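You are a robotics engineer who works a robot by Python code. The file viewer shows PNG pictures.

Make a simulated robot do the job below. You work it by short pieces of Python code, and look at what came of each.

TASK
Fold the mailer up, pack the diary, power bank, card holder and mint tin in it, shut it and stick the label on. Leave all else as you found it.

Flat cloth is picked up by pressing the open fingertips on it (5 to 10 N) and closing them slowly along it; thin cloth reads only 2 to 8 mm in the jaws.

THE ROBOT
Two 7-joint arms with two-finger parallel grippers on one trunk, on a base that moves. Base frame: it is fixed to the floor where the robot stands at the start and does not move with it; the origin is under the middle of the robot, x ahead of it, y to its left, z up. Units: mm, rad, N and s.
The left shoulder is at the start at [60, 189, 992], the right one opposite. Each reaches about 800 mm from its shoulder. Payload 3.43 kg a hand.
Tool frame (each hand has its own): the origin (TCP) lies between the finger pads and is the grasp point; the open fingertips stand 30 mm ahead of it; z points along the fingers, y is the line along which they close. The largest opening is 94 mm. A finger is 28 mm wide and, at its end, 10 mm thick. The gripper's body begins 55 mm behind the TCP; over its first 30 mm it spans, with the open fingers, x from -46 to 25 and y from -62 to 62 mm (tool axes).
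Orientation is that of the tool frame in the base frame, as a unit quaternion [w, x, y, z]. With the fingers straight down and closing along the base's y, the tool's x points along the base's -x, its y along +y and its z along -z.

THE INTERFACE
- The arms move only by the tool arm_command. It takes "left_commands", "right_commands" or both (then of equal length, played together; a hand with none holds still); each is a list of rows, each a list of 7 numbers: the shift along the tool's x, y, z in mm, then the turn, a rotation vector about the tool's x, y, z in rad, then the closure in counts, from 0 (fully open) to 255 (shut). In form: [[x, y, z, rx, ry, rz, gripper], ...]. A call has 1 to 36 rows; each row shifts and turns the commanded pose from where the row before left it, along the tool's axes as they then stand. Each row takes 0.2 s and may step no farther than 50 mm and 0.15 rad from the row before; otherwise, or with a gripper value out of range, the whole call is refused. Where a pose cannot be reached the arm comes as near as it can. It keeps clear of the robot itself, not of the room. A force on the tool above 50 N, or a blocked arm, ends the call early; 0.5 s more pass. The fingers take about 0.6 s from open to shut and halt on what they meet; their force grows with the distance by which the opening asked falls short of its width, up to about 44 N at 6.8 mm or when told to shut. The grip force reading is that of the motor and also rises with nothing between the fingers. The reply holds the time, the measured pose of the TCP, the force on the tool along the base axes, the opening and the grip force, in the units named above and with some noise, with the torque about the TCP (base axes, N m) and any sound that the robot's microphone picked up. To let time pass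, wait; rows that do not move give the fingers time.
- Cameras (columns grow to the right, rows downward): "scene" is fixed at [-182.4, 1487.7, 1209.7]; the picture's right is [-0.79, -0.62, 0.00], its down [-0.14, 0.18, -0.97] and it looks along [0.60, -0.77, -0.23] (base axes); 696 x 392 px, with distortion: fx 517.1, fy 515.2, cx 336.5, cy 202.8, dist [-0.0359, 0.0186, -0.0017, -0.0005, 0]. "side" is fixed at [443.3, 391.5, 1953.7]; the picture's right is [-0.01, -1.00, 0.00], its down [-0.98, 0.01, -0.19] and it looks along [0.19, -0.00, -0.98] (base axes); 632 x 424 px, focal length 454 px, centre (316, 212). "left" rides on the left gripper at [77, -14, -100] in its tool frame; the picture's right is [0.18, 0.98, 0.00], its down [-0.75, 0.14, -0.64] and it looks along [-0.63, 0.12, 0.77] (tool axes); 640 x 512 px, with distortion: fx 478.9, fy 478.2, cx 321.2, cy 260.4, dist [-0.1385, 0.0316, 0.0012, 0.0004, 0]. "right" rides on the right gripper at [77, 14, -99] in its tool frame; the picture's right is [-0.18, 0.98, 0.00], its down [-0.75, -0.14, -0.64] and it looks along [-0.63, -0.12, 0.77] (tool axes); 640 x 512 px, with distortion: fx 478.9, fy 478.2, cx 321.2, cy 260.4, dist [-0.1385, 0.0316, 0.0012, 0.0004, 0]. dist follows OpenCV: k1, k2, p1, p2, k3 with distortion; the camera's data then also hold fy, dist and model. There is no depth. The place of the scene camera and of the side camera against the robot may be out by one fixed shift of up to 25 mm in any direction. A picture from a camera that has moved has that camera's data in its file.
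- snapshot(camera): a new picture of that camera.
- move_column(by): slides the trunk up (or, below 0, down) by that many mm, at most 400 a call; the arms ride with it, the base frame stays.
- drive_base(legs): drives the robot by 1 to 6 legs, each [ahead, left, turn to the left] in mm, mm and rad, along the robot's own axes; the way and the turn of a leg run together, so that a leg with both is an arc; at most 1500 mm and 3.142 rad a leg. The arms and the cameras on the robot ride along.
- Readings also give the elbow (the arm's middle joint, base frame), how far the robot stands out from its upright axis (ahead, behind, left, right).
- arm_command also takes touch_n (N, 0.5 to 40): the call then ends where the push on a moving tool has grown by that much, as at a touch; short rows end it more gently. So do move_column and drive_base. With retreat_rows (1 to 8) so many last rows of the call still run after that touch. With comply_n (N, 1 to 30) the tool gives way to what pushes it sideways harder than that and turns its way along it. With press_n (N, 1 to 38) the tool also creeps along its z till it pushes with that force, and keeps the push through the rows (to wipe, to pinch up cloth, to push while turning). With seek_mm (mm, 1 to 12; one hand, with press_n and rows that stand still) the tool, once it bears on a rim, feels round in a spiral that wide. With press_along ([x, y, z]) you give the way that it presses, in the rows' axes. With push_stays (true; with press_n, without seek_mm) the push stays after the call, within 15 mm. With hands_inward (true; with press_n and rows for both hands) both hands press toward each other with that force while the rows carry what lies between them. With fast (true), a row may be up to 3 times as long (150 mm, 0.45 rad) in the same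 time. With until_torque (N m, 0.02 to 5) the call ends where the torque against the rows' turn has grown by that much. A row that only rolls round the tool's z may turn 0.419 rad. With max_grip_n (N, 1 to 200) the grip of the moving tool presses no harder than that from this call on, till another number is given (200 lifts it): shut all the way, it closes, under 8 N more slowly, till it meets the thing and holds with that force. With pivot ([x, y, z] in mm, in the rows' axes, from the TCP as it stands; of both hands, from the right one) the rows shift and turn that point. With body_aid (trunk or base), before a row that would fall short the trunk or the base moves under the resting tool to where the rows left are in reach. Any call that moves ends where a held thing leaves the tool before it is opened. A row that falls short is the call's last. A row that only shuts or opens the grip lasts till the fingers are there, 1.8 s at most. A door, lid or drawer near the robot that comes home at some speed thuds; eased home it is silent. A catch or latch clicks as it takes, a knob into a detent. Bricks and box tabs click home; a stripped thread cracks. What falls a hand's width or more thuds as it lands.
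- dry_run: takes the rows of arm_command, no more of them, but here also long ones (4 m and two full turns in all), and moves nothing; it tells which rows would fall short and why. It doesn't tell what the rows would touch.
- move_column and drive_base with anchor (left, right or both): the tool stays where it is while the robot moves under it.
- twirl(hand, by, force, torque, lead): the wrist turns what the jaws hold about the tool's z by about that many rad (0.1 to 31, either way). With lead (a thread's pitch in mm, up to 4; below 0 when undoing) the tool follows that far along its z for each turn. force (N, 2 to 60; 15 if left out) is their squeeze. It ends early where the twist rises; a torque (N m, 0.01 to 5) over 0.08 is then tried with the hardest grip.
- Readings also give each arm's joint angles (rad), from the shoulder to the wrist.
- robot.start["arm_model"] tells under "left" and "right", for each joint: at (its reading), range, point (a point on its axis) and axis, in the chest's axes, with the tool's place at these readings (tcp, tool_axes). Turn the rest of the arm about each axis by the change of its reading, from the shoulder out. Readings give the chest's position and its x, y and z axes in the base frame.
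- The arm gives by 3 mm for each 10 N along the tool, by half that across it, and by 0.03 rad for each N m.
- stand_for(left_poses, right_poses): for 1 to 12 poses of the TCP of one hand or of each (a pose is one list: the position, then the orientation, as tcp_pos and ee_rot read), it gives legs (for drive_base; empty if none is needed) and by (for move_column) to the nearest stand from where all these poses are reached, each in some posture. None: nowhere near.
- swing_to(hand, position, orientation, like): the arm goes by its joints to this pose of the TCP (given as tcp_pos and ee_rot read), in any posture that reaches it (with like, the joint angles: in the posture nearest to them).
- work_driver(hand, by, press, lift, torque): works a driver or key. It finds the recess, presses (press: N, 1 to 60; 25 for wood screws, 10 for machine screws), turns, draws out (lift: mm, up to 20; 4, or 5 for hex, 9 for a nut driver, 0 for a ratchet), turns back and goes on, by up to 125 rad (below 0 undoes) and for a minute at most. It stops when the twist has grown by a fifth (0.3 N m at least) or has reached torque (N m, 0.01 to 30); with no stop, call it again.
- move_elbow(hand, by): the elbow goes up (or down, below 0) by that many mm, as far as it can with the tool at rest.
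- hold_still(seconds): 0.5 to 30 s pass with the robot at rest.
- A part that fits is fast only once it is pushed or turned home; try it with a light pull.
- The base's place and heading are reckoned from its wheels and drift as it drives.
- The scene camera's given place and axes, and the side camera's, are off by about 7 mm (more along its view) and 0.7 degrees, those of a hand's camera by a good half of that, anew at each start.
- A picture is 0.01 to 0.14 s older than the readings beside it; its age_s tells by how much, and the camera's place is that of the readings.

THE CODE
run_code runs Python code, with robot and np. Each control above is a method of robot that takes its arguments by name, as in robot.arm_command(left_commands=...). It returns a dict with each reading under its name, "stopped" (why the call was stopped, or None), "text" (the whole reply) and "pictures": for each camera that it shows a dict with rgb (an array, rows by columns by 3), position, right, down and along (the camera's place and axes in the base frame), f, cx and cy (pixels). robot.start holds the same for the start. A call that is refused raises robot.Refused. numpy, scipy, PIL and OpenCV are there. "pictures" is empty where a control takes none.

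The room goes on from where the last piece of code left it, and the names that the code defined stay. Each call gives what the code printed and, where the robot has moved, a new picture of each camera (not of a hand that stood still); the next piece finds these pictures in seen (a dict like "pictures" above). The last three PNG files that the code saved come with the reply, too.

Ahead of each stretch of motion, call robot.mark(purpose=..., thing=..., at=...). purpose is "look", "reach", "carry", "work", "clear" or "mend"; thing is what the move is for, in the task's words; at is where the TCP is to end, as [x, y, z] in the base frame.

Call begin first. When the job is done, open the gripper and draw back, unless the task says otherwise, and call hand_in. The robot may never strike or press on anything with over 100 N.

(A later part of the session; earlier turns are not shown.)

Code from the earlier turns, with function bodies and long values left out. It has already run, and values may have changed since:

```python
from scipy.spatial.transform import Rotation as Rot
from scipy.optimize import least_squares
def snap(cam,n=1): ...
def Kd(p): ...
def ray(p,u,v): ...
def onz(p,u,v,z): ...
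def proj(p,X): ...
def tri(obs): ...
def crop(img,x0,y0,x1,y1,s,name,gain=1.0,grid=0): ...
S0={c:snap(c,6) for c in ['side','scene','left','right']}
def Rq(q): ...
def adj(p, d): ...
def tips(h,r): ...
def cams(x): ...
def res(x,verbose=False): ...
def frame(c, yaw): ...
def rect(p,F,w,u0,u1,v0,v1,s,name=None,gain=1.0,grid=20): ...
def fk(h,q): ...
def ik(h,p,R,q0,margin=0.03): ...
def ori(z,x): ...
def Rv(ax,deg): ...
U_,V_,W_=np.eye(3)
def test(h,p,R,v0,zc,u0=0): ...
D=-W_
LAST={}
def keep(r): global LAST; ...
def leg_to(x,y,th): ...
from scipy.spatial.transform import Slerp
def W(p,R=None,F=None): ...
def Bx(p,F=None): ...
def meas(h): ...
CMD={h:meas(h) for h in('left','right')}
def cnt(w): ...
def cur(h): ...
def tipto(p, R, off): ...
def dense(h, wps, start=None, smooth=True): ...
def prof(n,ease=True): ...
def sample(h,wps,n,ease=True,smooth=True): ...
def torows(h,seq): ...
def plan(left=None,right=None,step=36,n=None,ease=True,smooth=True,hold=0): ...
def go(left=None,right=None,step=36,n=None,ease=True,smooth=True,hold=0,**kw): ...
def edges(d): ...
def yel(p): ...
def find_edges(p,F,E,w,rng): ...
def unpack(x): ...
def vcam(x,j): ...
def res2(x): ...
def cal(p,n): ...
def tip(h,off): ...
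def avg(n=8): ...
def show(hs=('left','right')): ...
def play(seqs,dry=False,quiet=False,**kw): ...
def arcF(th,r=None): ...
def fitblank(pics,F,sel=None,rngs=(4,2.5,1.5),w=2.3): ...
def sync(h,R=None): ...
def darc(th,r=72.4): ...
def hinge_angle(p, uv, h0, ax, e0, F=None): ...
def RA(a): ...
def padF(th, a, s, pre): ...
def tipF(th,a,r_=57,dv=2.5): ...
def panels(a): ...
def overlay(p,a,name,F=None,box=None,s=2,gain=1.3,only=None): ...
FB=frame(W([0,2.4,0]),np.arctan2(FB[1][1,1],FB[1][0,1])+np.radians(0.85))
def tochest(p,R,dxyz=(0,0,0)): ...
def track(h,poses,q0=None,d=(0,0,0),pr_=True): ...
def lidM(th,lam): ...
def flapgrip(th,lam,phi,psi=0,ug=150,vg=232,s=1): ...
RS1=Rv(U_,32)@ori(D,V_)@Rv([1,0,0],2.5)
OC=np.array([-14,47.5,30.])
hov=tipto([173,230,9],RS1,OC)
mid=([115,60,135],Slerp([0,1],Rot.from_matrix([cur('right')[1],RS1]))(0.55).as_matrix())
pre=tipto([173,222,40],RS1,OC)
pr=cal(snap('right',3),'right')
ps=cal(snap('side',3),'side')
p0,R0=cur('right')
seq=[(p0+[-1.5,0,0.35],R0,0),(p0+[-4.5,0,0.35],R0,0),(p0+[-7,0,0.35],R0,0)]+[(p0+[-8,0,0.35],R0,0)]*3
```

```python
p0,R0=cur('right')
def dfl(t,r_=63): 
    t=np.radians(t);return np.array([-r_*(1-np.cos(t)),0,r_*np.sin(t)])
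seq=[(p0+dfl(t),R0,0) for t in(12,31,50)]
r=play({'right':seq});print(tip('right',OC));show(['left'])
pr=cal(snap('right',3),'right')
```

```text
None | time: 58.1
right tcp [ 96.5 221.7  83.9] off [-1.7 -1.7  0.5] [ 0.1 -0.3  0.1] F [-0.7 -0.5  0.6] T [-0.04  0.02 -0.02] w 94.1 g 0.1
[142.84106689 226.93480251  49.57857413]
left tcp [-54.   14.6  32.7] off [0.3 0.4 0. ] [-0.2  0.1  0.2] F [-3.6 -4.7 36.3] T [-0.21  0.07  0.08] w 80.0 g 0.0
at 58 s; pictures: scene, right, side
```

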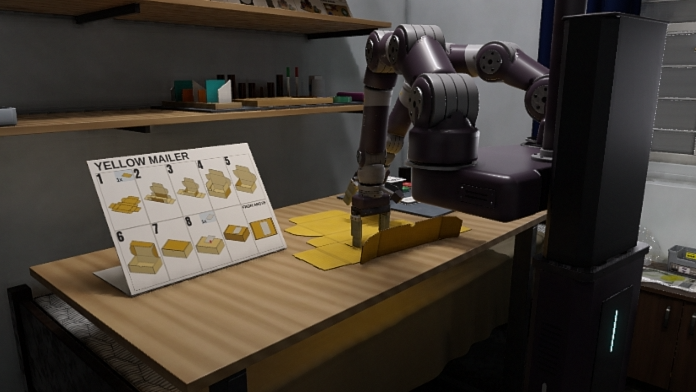

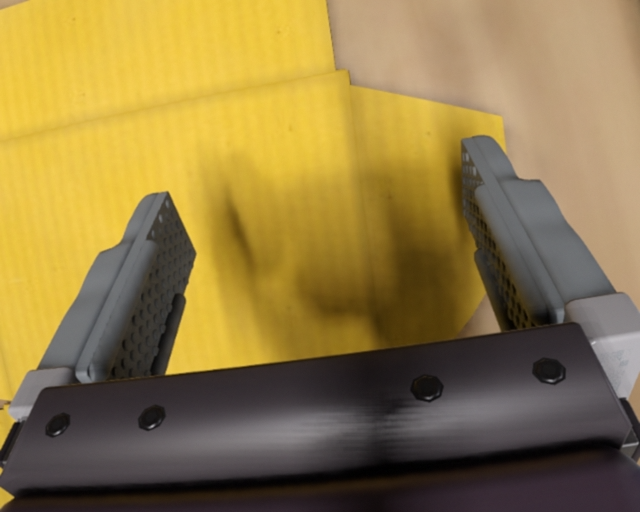

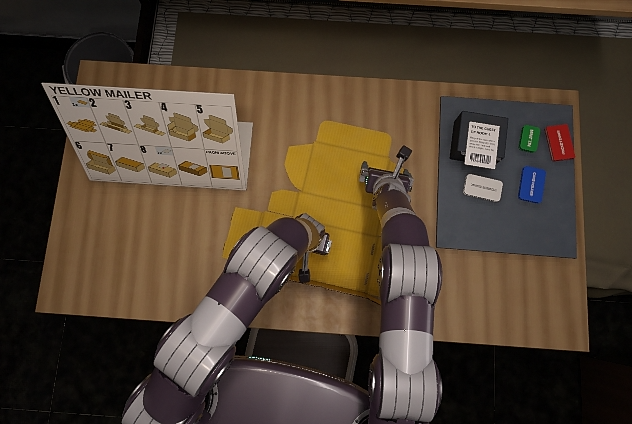

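```python
G=fitblank([pr],FB,lambda E:(E[:,1]>290),rngs=(6,3,1.5))
ps=cal(snap('side',3),'side')
G2=fitblank([ps],FB,lambda E:(E[:,1]>-72),rngs=(6,3,1.5))
a=Bx(onz(pr,350.5,85,FB[0][2]+2.3));print(a)
Fh=(W([a[0]-105.6,a[1]-283.9,0]),FB[1])
print(hinge_angle(pr,(502,117),[105,262,2.3],-V_,[63,0,0],Fh))
rect(pr,FB,2.3,20,240,120,340,4,'a.png',1.2,10)
crop(snap('scene',5)['rgb'],330,180,430,240,10,'b.png',1.3)
```

```text
edges [3] shift [1.7 0.  0. ] turn 0.13 res 0.01
edges [69] shift [0.2 0.4 0. ] turn 0.22 res 0.29
[106.55443598 284.77808843   2.3       ]
(np.float64(-1.5), np.float64(1.2))
at 58 s; pictures: a.png, b.png
```

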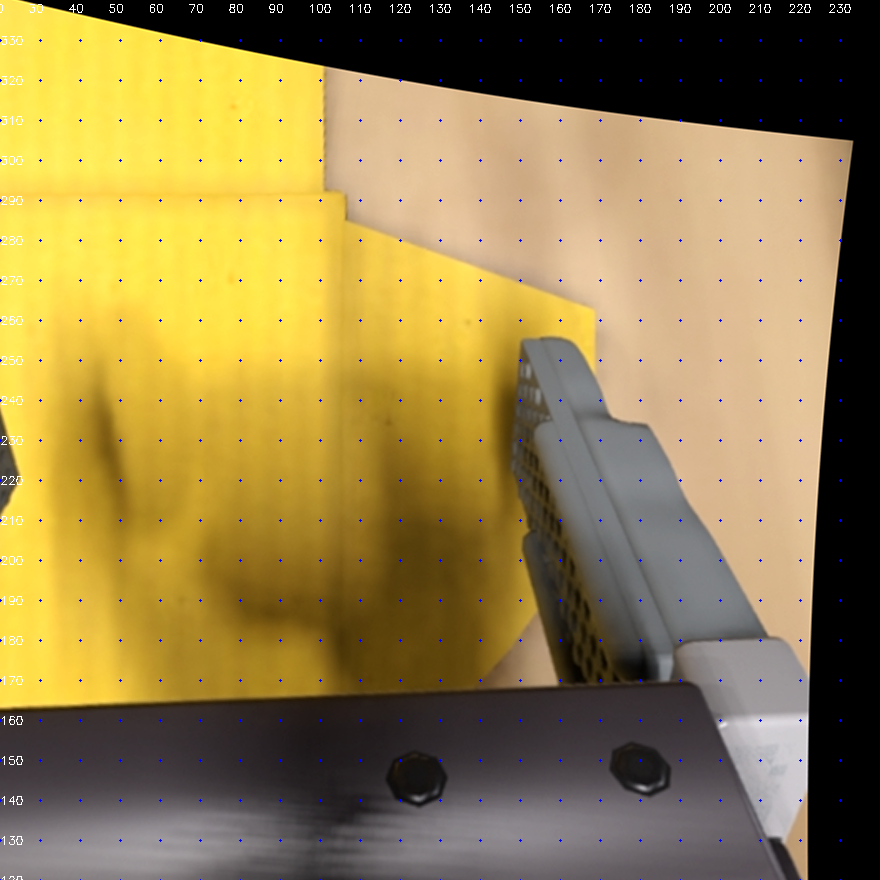

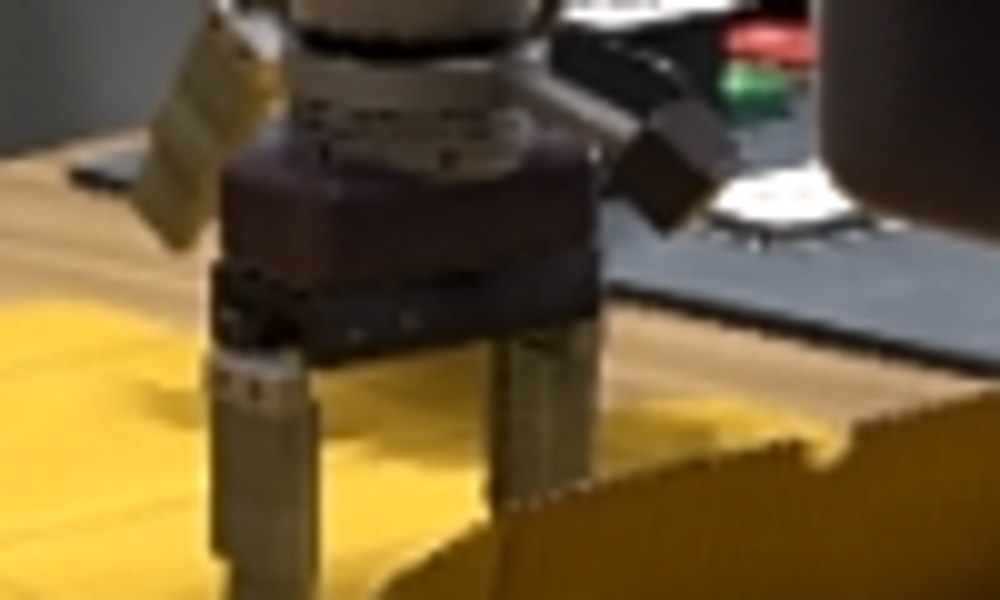

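```python
FB=frame(W([0.2,0.4,0]),np.arctan2(FB[1][1,1],FB[1][0,1])+np.radians(0.2))
sd1,sc1=cal(S0['side'],'side'),cal(S0['scene'],'scene')
OBJ={}
for k,o in {'dispTopFL':[(sd1,461.5,110.8),(sc1,358,177.5)],'dispTopNL':[(sd1,457,149.5),(sc1,379,180)],'labFL':[(sd1,468.8,120.8),(sc1,368.5,177)],'labNL':[(sd1,463.8,164),(sc1,390,182)],'labNR':[(sd1,494.5,168.6),(sc1,405.5,179)],'labFR':[(sd1,499.5,125.6),(sc1,382,174.3)]}.items():
    X,e=tri(o);OBJ[k]=X;print(k,Bx(X).round(1),e)
def grid3(xs,ys,zs): return np.array(np.meshgrid(xs,ys,zs)).reshape(3,-1).T
def handpts(h,w):
    P_={};L=np.linspace
    P_['f+']=np.vstack([grid3(L(-14,14,4),[w/2,w/2+10],L(6,30,5)),grid3(L(-14,14,4),[w/2,w/2+16],L(-55,5,9))])
    P_['f-']=P_['f+']*[1,-1,1]
    P_['body']=np.vstack([grid3(L(-25,25,5),L(-47,47,9),L(-103,-55,5)),grid3([-46,-36],L(-22,22,4),L(-103,-55,5))])
    a=L(0,2*np.pi,14,endpoint=False)
    P_['wrist']=np.array([[r*np.cos(t),r*np.sin(t),z] for z,r in[(-115,33),(-135,33),(-155,35),(-175,38),(-195,48),(-215,48),(-235,36)] for t in a])
    s=-1 if h=='left' else 1
    P_['cam']=np.vstack([grid3([68,86,104],s*16+np.array([-17,0,17]),[-130,-112,-92]),[[x,s*x*.18,-125] for x in(40,50,60)]])
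    return P_
def polydist(X,poly):
    n=np.cross(poly[1]-poly[0],poly[2]-poly[1]);n/=np.linalg.norm(n);d=(X-poly[0])@n
    inside=np.ones(len(X),bool);best=np.full(len(X),1e9)
    for i in range(len(poly)):
        A,B=poly[i],poly[(i+1)%len(poly)];e=B-A
        inside&=(np.cross(e,X-A)@n>=0);t=np.clip((X-A)@e/(e@e),0,1);best=np.minimum(best,np.linalg.norm(X-A-t[:,None]*e,axis=1))
    return np.where(inside,np.abs(d),best)
def hp(h,pose,w):
    return {k:v@pose[1].T+pose[0] for k,v in handpts(h,w).items()}
def clear(h,pose,w,a=None,other=None,lim=14,T=None,boxes=()):
    H=hp(h,pose,w);out=[]
    for k,X in H.items():
        if X[:,2].min()<lim: out.append(f'{k}/table {X[:,2].min():.0f}')
        if a is not None:
            for n,poly in panels(a).items():
                if T is not None: poly=poly@T[0].T+T[1]
                d=polydist(X,poly).min()
                if d<lim and not(n=='base' and k[0]=='f'): out.append(f'{k}/{n} {d:.0f}')
        if other is not None:
            from scipy.spatial import cKDTree
            for n,Y in hp(*other).items():
                d=cKDTree(Y).query(X)[0].min()
                if d<lim+12: out.append(f'{k}/other {n} {d:.0f}')
        for n,(lo,hi) in boxes:
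            d=np.linalg.norm(np.maximum(0,np.maximum(np.array(lo)-X,X-np.array(hi))),axis=1).min()
            if d<lim+10: out.append(f'{k}/{n} {d:.0f}')
    return out
DISP=[('disp',([245,325,0],[400,470,105]))]
RHO=11
def rollT(rho,u0=-268):
    R=Rv(-V_,rho) if u0<0 else Rv(V_,rho);h=np.array([u0,0,0.]);return R,h-R@h
def app(T,pose): return (T[0]@pose[0]+T[1],T[0]@pose[1])+tuple(pose[2:])
def wallgrip(th,u=-60,r_=60,xs=-1):
    R=Rv(-U_,th-90);return np.array([u,-73.6,1.15])+R@np.array([0,0,r_]),R@ori(D,xs*U_)
for phi,psi in((15,10),(25,10),(25,5)):
    g=app(rollT(RHO),flapgrip(-3,-5,phi,psi));pre=(g[0]+rollT(RHO)[0]@[55,0,0],g[1])
    seq=[pre,g]+[flapgrip(*a,psi) for a in[(25,25,phi),(50,45,phi),(80,62,15),(110,75,10),(130,80,10),(150,85,10),(110,70,5),(76,50,5)]]
    o=track('right',seq,[0,1,.2,1.,-2.2,-1.2,-.5],pr_=False);print(phi,psi,[round(e) for q,e in o],o[0][0].round(1),o[7][0].round(1),g[0].round())
    print(clear('right',pre,44,boxes=DISP),clear('right',seq[7],3,dict(f=85,b=150,lid=-65,ebR=-50,flR=10),('left',wallgrip(85),3)))
print(clear('left',wallgrip(85),3,dict(f=85,b=150,lid=-65),lim=30))
print(track('left',[wallgrip(83),app(rollT(RHO),wallgrip(83))])[0][1])
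```

```text
dispTopFL [252.7 426.8  80.4] [array([0., 0.]), array([-0., -0.])]
dispTopNL [257.2 320.2  87.1] [array([-0.1, -0.1]), array([0.1, 0. ])]
labFL [276.3 400.9  83.6] [array([0.6, 0.9]), array([-0.8, -0.1])]
labNL [280.8 289.4  81.9] [array([-0.2, -0.4]), array([0.3, 0. ])]
labNR [357.9 293.5  82.3] [array([0. , 0.1]), array([-0.1, -0. ])]
labFR [352.1 407.7  83.1] [array([-0., -0.]), array([0., 0.])]
15 10 [17, 9, 4, 24, 60, 75, 90, 96, 60, 20] [ 0.4  1.9 -0.2  0.3 -2.1 -1.5 -0.5] [ 0.4  2.5 -0.4  0.1 -1.5 -2.  -2.1] [141. 233.  81.]
['cam/disp 7'] ['f+/lid 13', 'f+/flR 2', 'f-/lid 13', 'f-/flR 1']
25 10 [7, 0, 0, 0, 0, 0, 0, 0, 0, 0] [ 0.3  1.9 -0.2  0.3 -2.2 -1.4 -0.4] [ 0.5  1.2  0.8  1.  -1.9 -1.8 -2.9] [136. 233.  88.]
['cam/disp 23'] ['f+/lid 13', 'f+/flR 2', 'f-/lid 13', 'f-/flR 1']
25 5 [18, 11, 5, 49, 60, 78, 93, 99, 62, 18] [ 0.3  1.8 -0.2  0.3 -2.2 -1.5 -0.4] [ 0.4  2.5 -0.4  0.1 -1.6 -2.  -2.1] [136. 233.  88.]
['cam/disp 17'] ['f+/lid 14', 'f+/flR 2', 'f-/lid 14', 'f-/flR 1']
['f+/f 1', 'f-/f 2']
[-0.55  0.26  1.19  1.53 -0.85  0.08 -0.16] 0.0
[-0.37  0.2   1.03  1.81 -1.02 -0.16 -0.16] 0.0
0.0027393844793099204
at 58 s; pictures: none, as the robot has not moved
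```

```python
DISP=[('disp',([250,285,0],[385,435,88]))]
PHI,PSI=30,12
gF=app(rollT(RHO),flapgrip(-3,-5,PHI,PSI));preF=(gF[0]+rollT(RHO)[0]@[52,0,0],gF[1],cnt(44))
print(clear('right',preF,44,boxes=DISP),preF[0])
def unpress(h):
    # commanded pose of a hand that is pressing: measured plus the arm's give
    p,R=meas(h);F=np.array(LAST[h+'_force']);f=R.T@F
    CMD[h]=(p-R@(f*[.15,.15,.33]),R)
unpress('left');pl0,Rl0=cur('left')
hv=wallgrip(83,r_=116)
sl=Slerp([0,1],Rot.from_matrix([Rl0,hv[1]]))
Lw=[(pl0+[0,0,30],Rl0),([-56,2,92],sl(.25).as_matrix(),cnt(65)),([-59,-45,122],sl(.65).as_matrix(),cnt(48)),hv+(cnt(40),)]
p0,R0=cur('right');sr=Slerp([0,1],Rot.from_matrix([R0,preF[1]]))
Rw=[([140,226,100],sr(.45).as_matrix(),cnt(70)),preF]
sq=plan(Lw,Rw)
for i in range(len(sq['left'])):
    c=clear('left',sq['left'][i],94*(1-sq['left'][i][2]/255),dict(f=81,efL=-25,efR=-25),lim=6)+clear('right',sq['right'][i],94*(1-sq['right'][i][2]/255),{},boxes=DISP,lim=8)
    if c: print(i,c)
play(sq,dry=True)
```

```text
[] [185.10158486 233.53525701 100.59436964]
0 ['f+/table 4', 'f-/table 4']
dry 16 every row is in reach
at 58 s; pictures: scene, side
```

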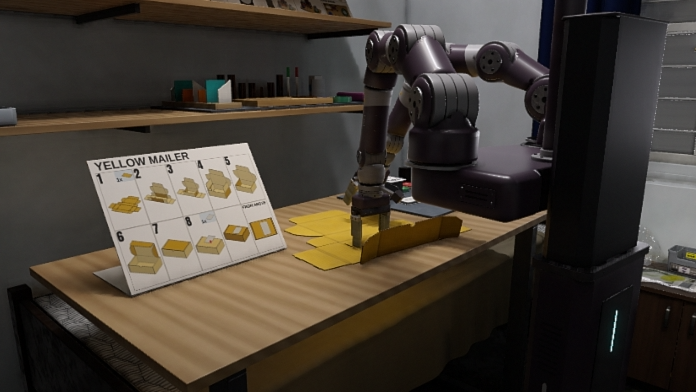

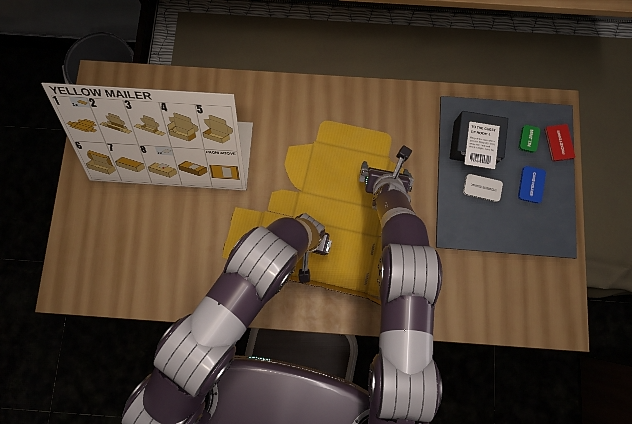

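```python
robot.mark(purpose='reach',thing='mailer front wall',at=W(wallgrip(83)[0]).tolist())
r=play(sq);print(LAST['left_joint angles'],LAST['right_joint angles'])
pl,ps=cal(snap('left',3),'left'),cal(snap('side',3),'side')
G=fitblank([pl],FB,lambda E:(np.abs(E[:,0])<115)&(np.abs(E[:,1])<60))
G2=fitblank([ps],FB,lambda E:(E[:,1]>-72),rngs=(6,3,1.5))
overlay(pl,dict(f=81,efL=-25,efR=-25),'a.png',G)
```

```text
None | time: 62.7
left tcp [-61.3 -86.6 113.6] off [-1.3  1.1 -2.7] [ 0.  -0.2 -0.1] F [ 0.  -0.1 -1.3] T [0.03 0.01 0.01] w 40.1 g 0.0
right tcp [185.2 235.6  97. ] off [ 0.1  2.1 -3.6] [ 0.1  0.2 -0. ] F [-0.  -0.7  0. ] T [-0.01  0.02  0.  ] w 44.0 g 0.1
[-0.565, 0.209, 0.904, 1.862, -0.813, 0.087, -0.197] [0.293, 1.569, 0.127, 0.363, -2.248, -1.309, -0.499]
edges [19] shift [-0.9  1.3  0. ] turn -0.47 res 0.07
edges [95] shift [-0.2 -0.1  0. ] turn -0.03 res 0.27
at 63 s; pictures: scene, right, left, side, a.png
```

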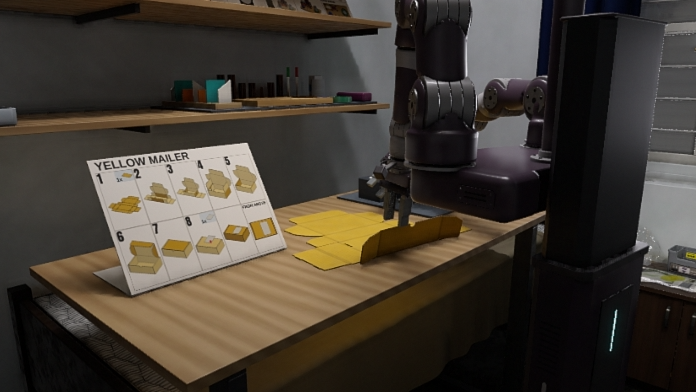

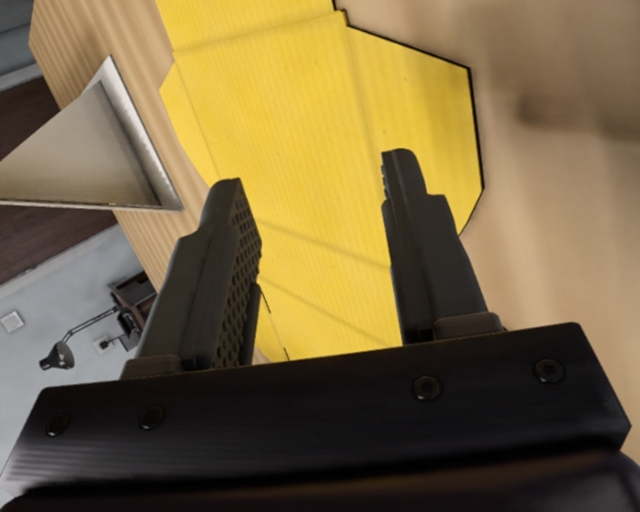

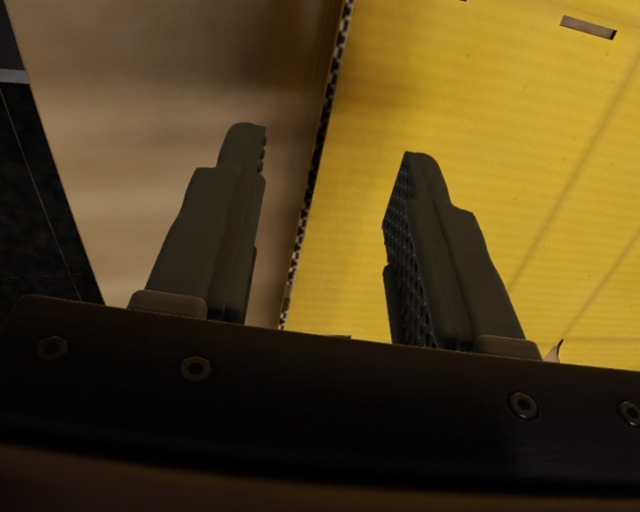

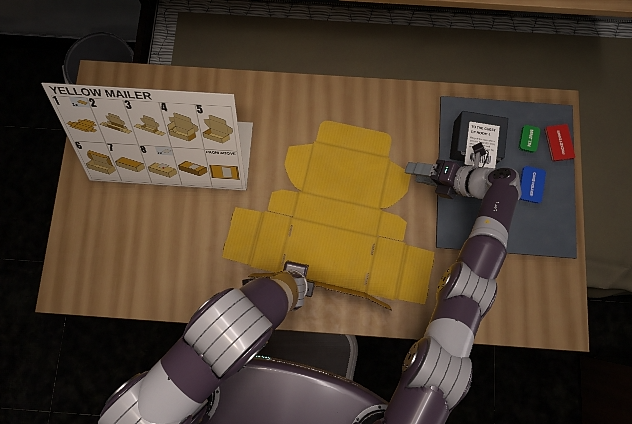

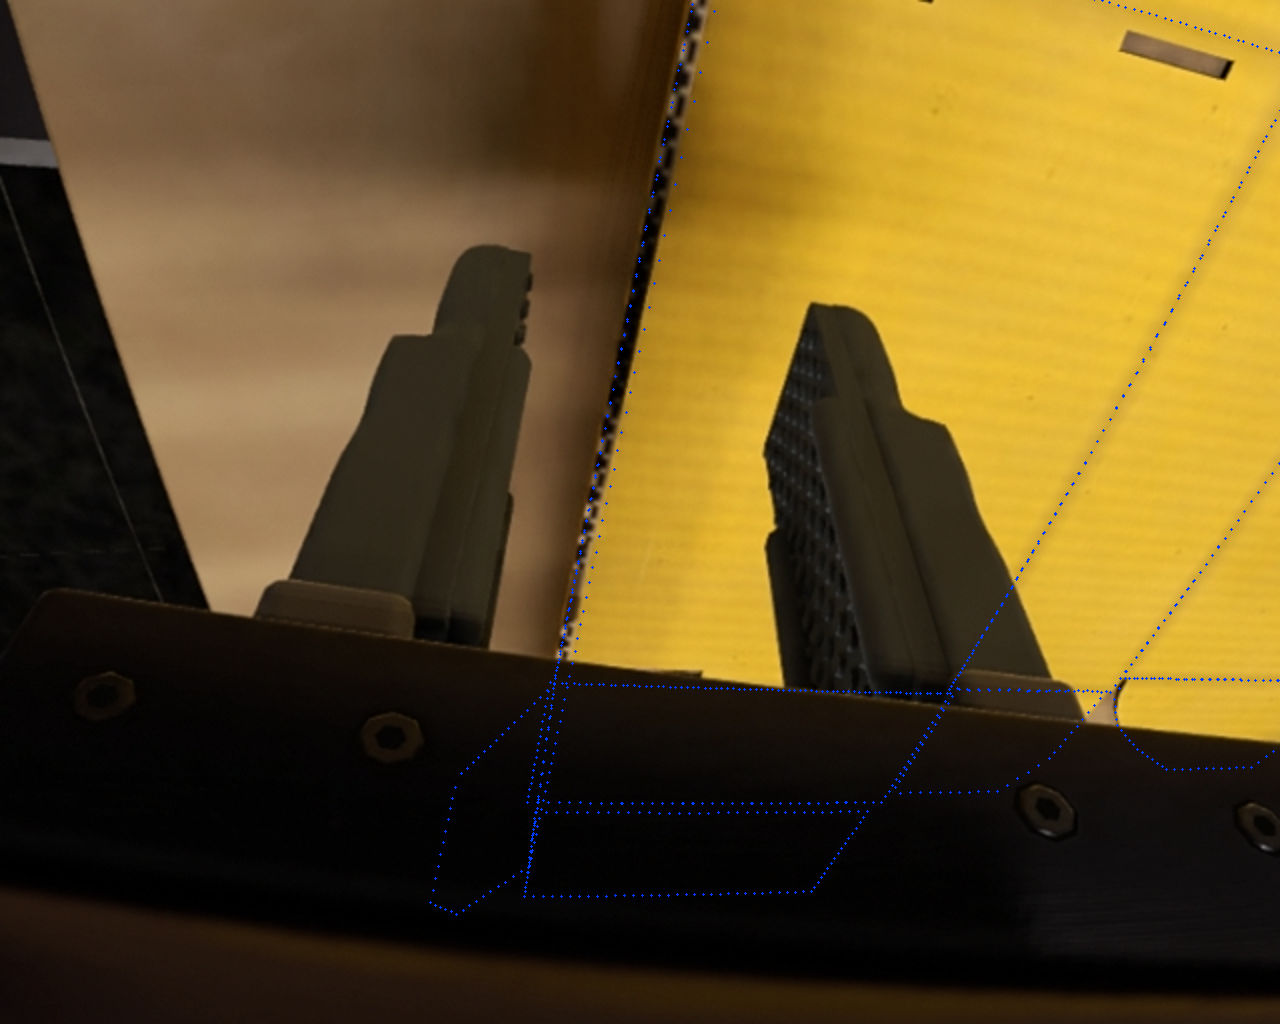

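```python
sync('left',CMD['left'][1]);sync('right',CMD['right'][1])
gL=wallgrip(83);gL=(gL[0]+[0,0.6,0],gL[1])
s=sample('left',[gL+(cnt(22),)],5)+[gL+(255,)]
r=play({'left':s+[s[-1]]})
robot.mark(purpose='work',thing='mailer (tilt up)',at=W(app(rollT(RHO),gL)[0]).tolist())
s=[app(rollT(RHO*t),gL)+(255,) for t in prof(6)]
r=play({'left':s})
pr,sc2=cal(snap('right',3),'right'),cal(snap('scene',3),'scene')
def FT_(T): return (W(T[1]),FB[1]@T[0])
overlay(pr,dict(f=83,efL=-25,efR=-25,b=-3,lid=-2),'a.png',FT_(rollT(RHO)))
overlay(sc2,dict(f=83,efL=-25,efR=-25,b=-3,lid=-2),'b.png',FT_(rollT(RHO)),(280,150,490,280),6)
```

```text
None | time: 64.8
left tcp [-60.5 -80.2  61.6] off [-0.5  0.1  0.9] [-0.  -0.1 -0.2] Fm [ 0.6  0.5 -0.3] T [ 0.06  0.01 -0.09] w 6.8 g 44.0
None | time: 66.5
left tcp [-75.3 -80.5 101.2] off [ 0.1 -0.2  2. ] [ 0.2  0.  -0.4] F [-0.2 -0.4 -0.2] T [ 0.02  0.17 -0.04] w 6.8 g 43.9
at 66 s; pictures: scene, left, side, a.png, b.png
```

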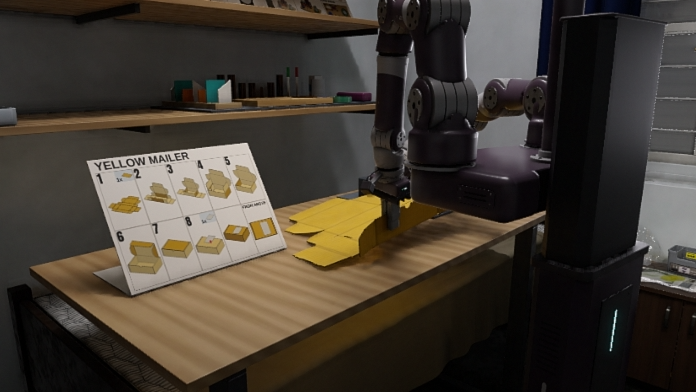

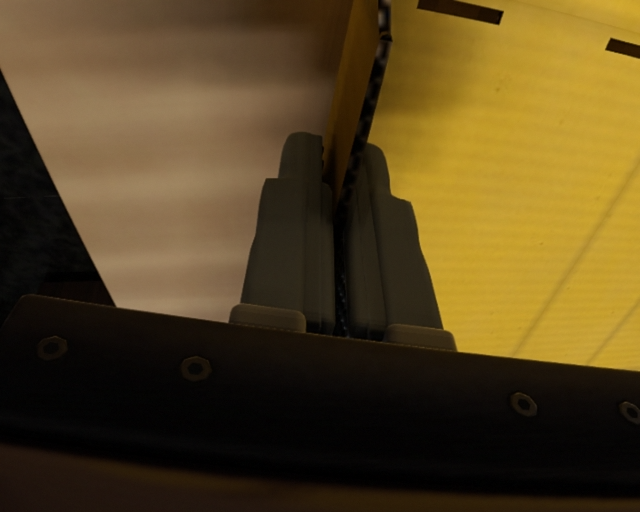

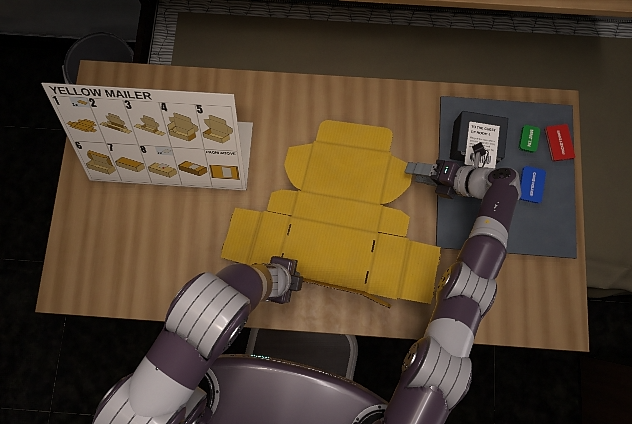

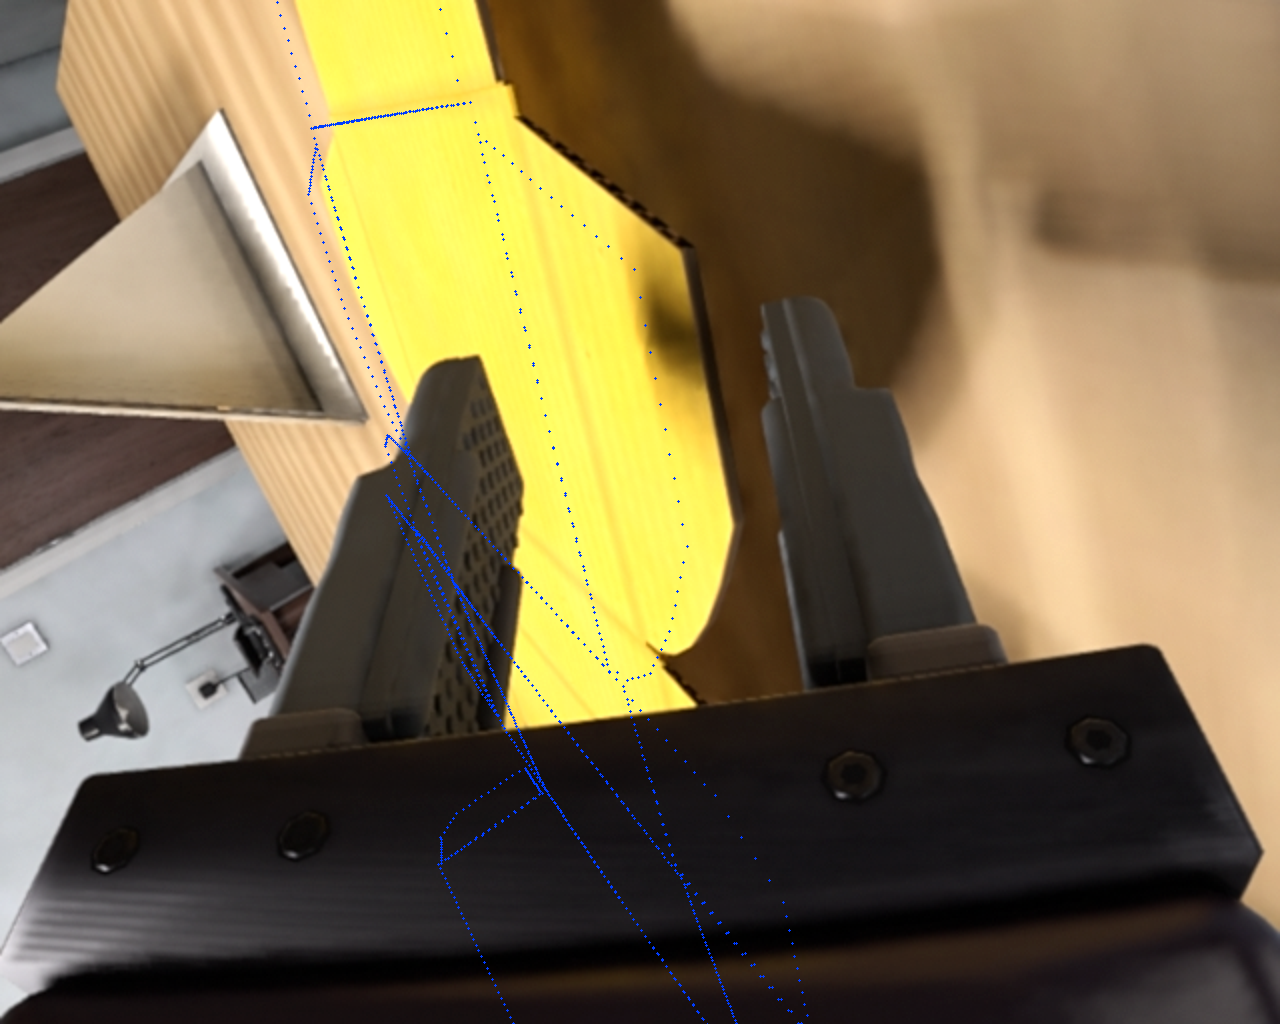

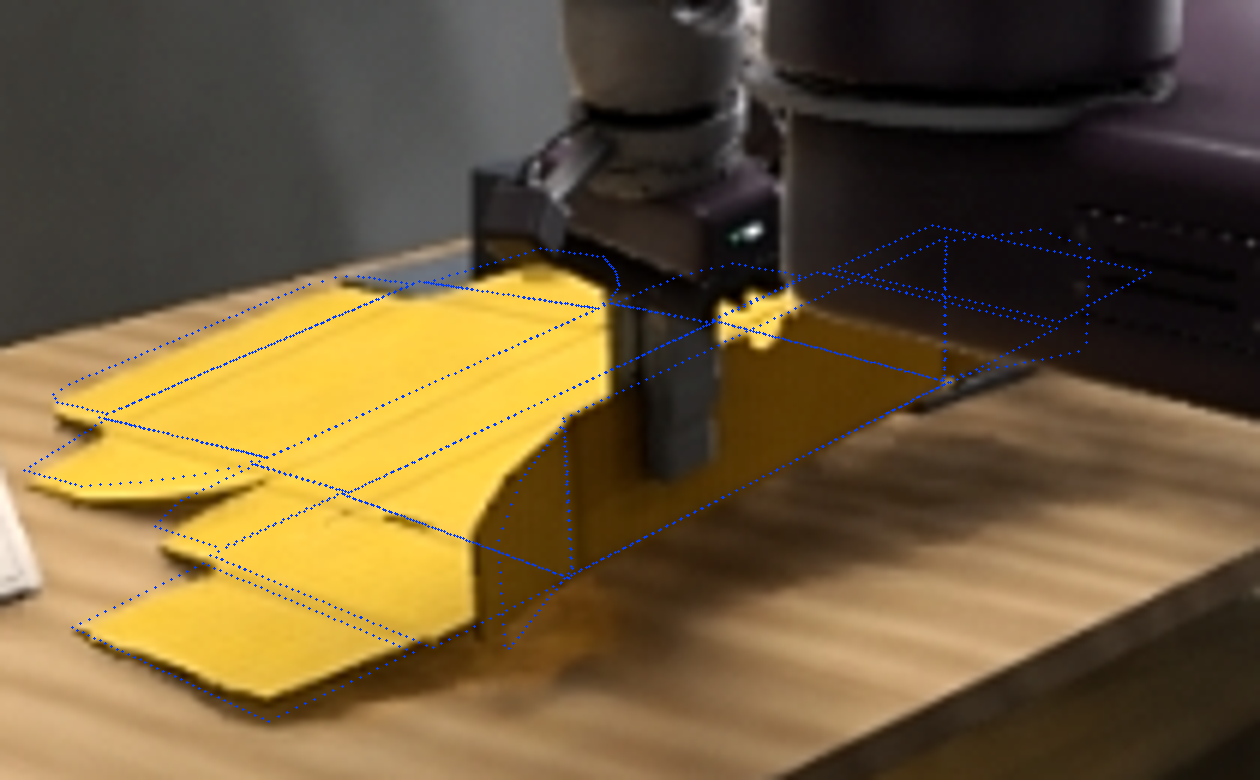

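```python
ob=[((168,262),(341.3,122.3)),((168,211),(366.3,261)),((105.6,284),(258.3,59.5)),((105,148.5),(324.5,322)),((105.6,290.5),(254.5,42)),((-105.6,290.5),(163.5,62)),((-168,262),(164,92))]
T0=rollT(RHO)
def lidpose(x):
    c=T0[0]@np.array([105,230,2.3])+T0[1];R=Rot.from_rotvec(x[3:6]).as_matrix()@T0[0];return R,c+x[:3]-R@np.array([105,230,2.3])
def f(x):
    R,t=lidpose(x);r=[]
    for i,((u,v),uv) in enumerate(ob[:6]):
        X=np.array([u,v,2.3])
        if u>106: X=np.array([105,v,2.3])+Rv(-V_,x[6])@[u-105,0,0]
        r+=list((proj(pr,W(R@X+t))[0]-uv)/(1 if i<5 else 3))
    return np.r_[r,x[:3]/[6,3,20],x[3:6]/[.1,.03,.03],x[6]/3]
s=least_squares(f,np.zeros(7),x_scale='jac');print(s.x.round(3),s.fun.round(1));TL_=lidpose(s.x)
print('flap edge',TL_[0]@[168,230,2.3]+TL_[1],'lid hinge',TL_[0]@[105,146.3,2.3]+TL_[1],'rigid',T0[0]@[105,146.3,2.3]+T0[1])
gF=app(TL_,flapgrip(0,0,PHI,PSI));print(gF[0],np.degrees(Rot.from_matrix(gF[1]@cur('right')[1].T).as_rotvec()).round(1))
Ti=(TL_[0].T,-TL_[0].T@TL_[1])
for k in([14,22,30],[-14,22,30],[0,-22,30]): print(Ti[0]@tip('right',k)+Ti[1])
```

```text
[ 5.4310e+00  1.1000e-01 -2.0533e+01 -6.3000e-02  7.0000e-03 -7.0000e-03
  1.1090e+00] [-0.6  0.4  0.7 -0.5  0.2 -0.9 -0.4  0.3  0.   0.7  0.1 -0.2  0.9  0.
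 -1.  -0.6  0.2 -0.2  0.4]
flap edge [165.0685008  230.41773045  64.45487572] lid hinge [102.57491512 146.57648257  58.13926791] rigid [ 97.70807874 146.3         73.4294978 ]
[137.54541922 233.6375366   80.86588694] [1.3 0.4 0.5]
[181.93377741 252.51058063  -1.71609033]
[176.78989022 225.08670507  -4.05520853]
[157.23020085 239.70712549  35.13231319]
at 66 s; pictures: none, as the robot has not moved
```

```python
robot.mark(purpose='reach',thing='mailer lid flap',at=W(gF[0]).tolist())
e=TL_[0][:,0]
s=sample('right',[(gF[0]+44*e-[0,0,1],gF[1],cnt(44)),(gF[0]+20*e,gF[1],cnt(44)),(gF[0],gF[1],cnt(40))],5)+[gF+(cnt(14),),gF+(255,),gF+(255,)]
r=play({'right':s});show(['left'])
def chain(rho,dl,th,lam,phi,off=np.zeros(3)):
    T=rollT(rho);R=Rv(U_,dl);h=np.array([0,-73.6,1.15]);T2=(T[0]@R,T[0]@(h-R@h)+T[1])
    p,Rr=app(T2,flapgrip(th,lam,phi,PSI));return (p+off,Rr),T2
c0,_=chain(11,-3.7,0,0,30);print(gF[0]-c0[0],np.degrees(Rot.from_matrix(gF[1]@c0[1].T).as_rotvec()))
```

```text
None | time: 68.8
right tcp [139.3 232.3  83.6] off [ 1.8 -1.4  2.8] [ 0.4 -0.1  0.3] Fm [5.2 3.  1.2] T [ 0.17 -0.06  0.21] w 1.9 g 43.6
left tcp [-77.3 -83.   99.3] off [-1.9 -2.7  0.1] [-0.6  0.6  1.1] Fm [-4.9 -3.3 -0.9] T [-0.25  0.53  0.7 ] w 6.9 g 43.7
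[ 1.88407216  0.82254673 -1.55261724] [0.04453333 0.42803465 0.29320374]
at 69 s; pictures: scene, right, side
```

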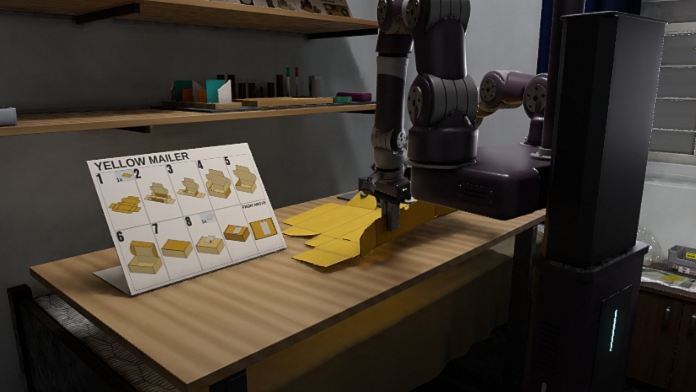

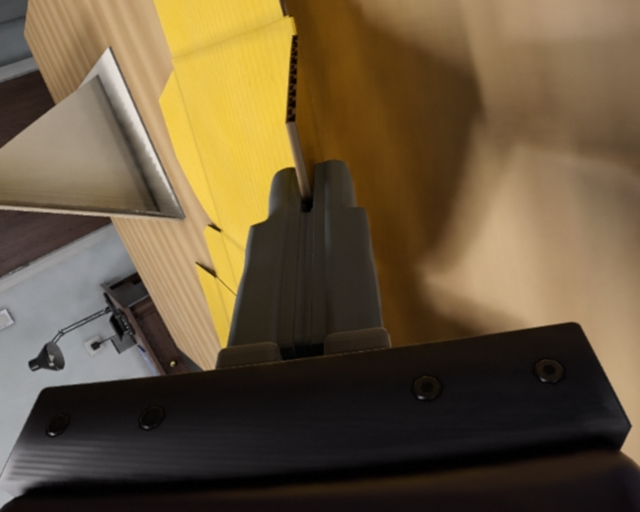

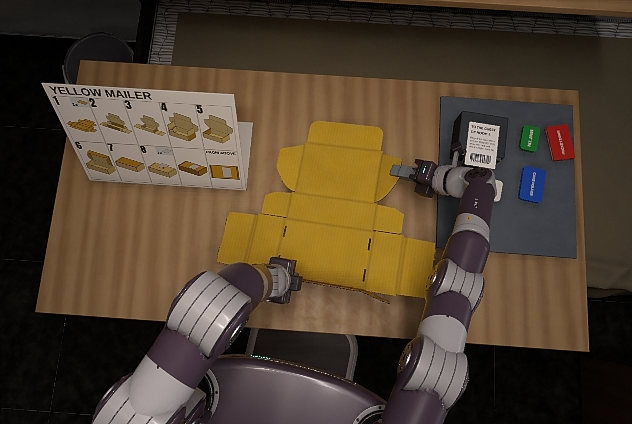

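```python
pr,pl,ps=cal(snap('right',3),'right'),cal(snap('left',3),'left'),cal(snap('side',3),'side')
crop(pl['rgb'],200,0,640,360,3,'a.png',2.2,20)
crop(pr['rgb'],140,0,420,360,3,'b.png',1.2,20)
_,T2=chain(11,-3.7,0,0,30)
overlay(ps,dict(f=87,efL=-25,efR=-25,flR=30),'c.png',FT_(T2),(205,105,455,325),5)
```

```text
at 69 s; pictures: a.png, b.png, c.png
```

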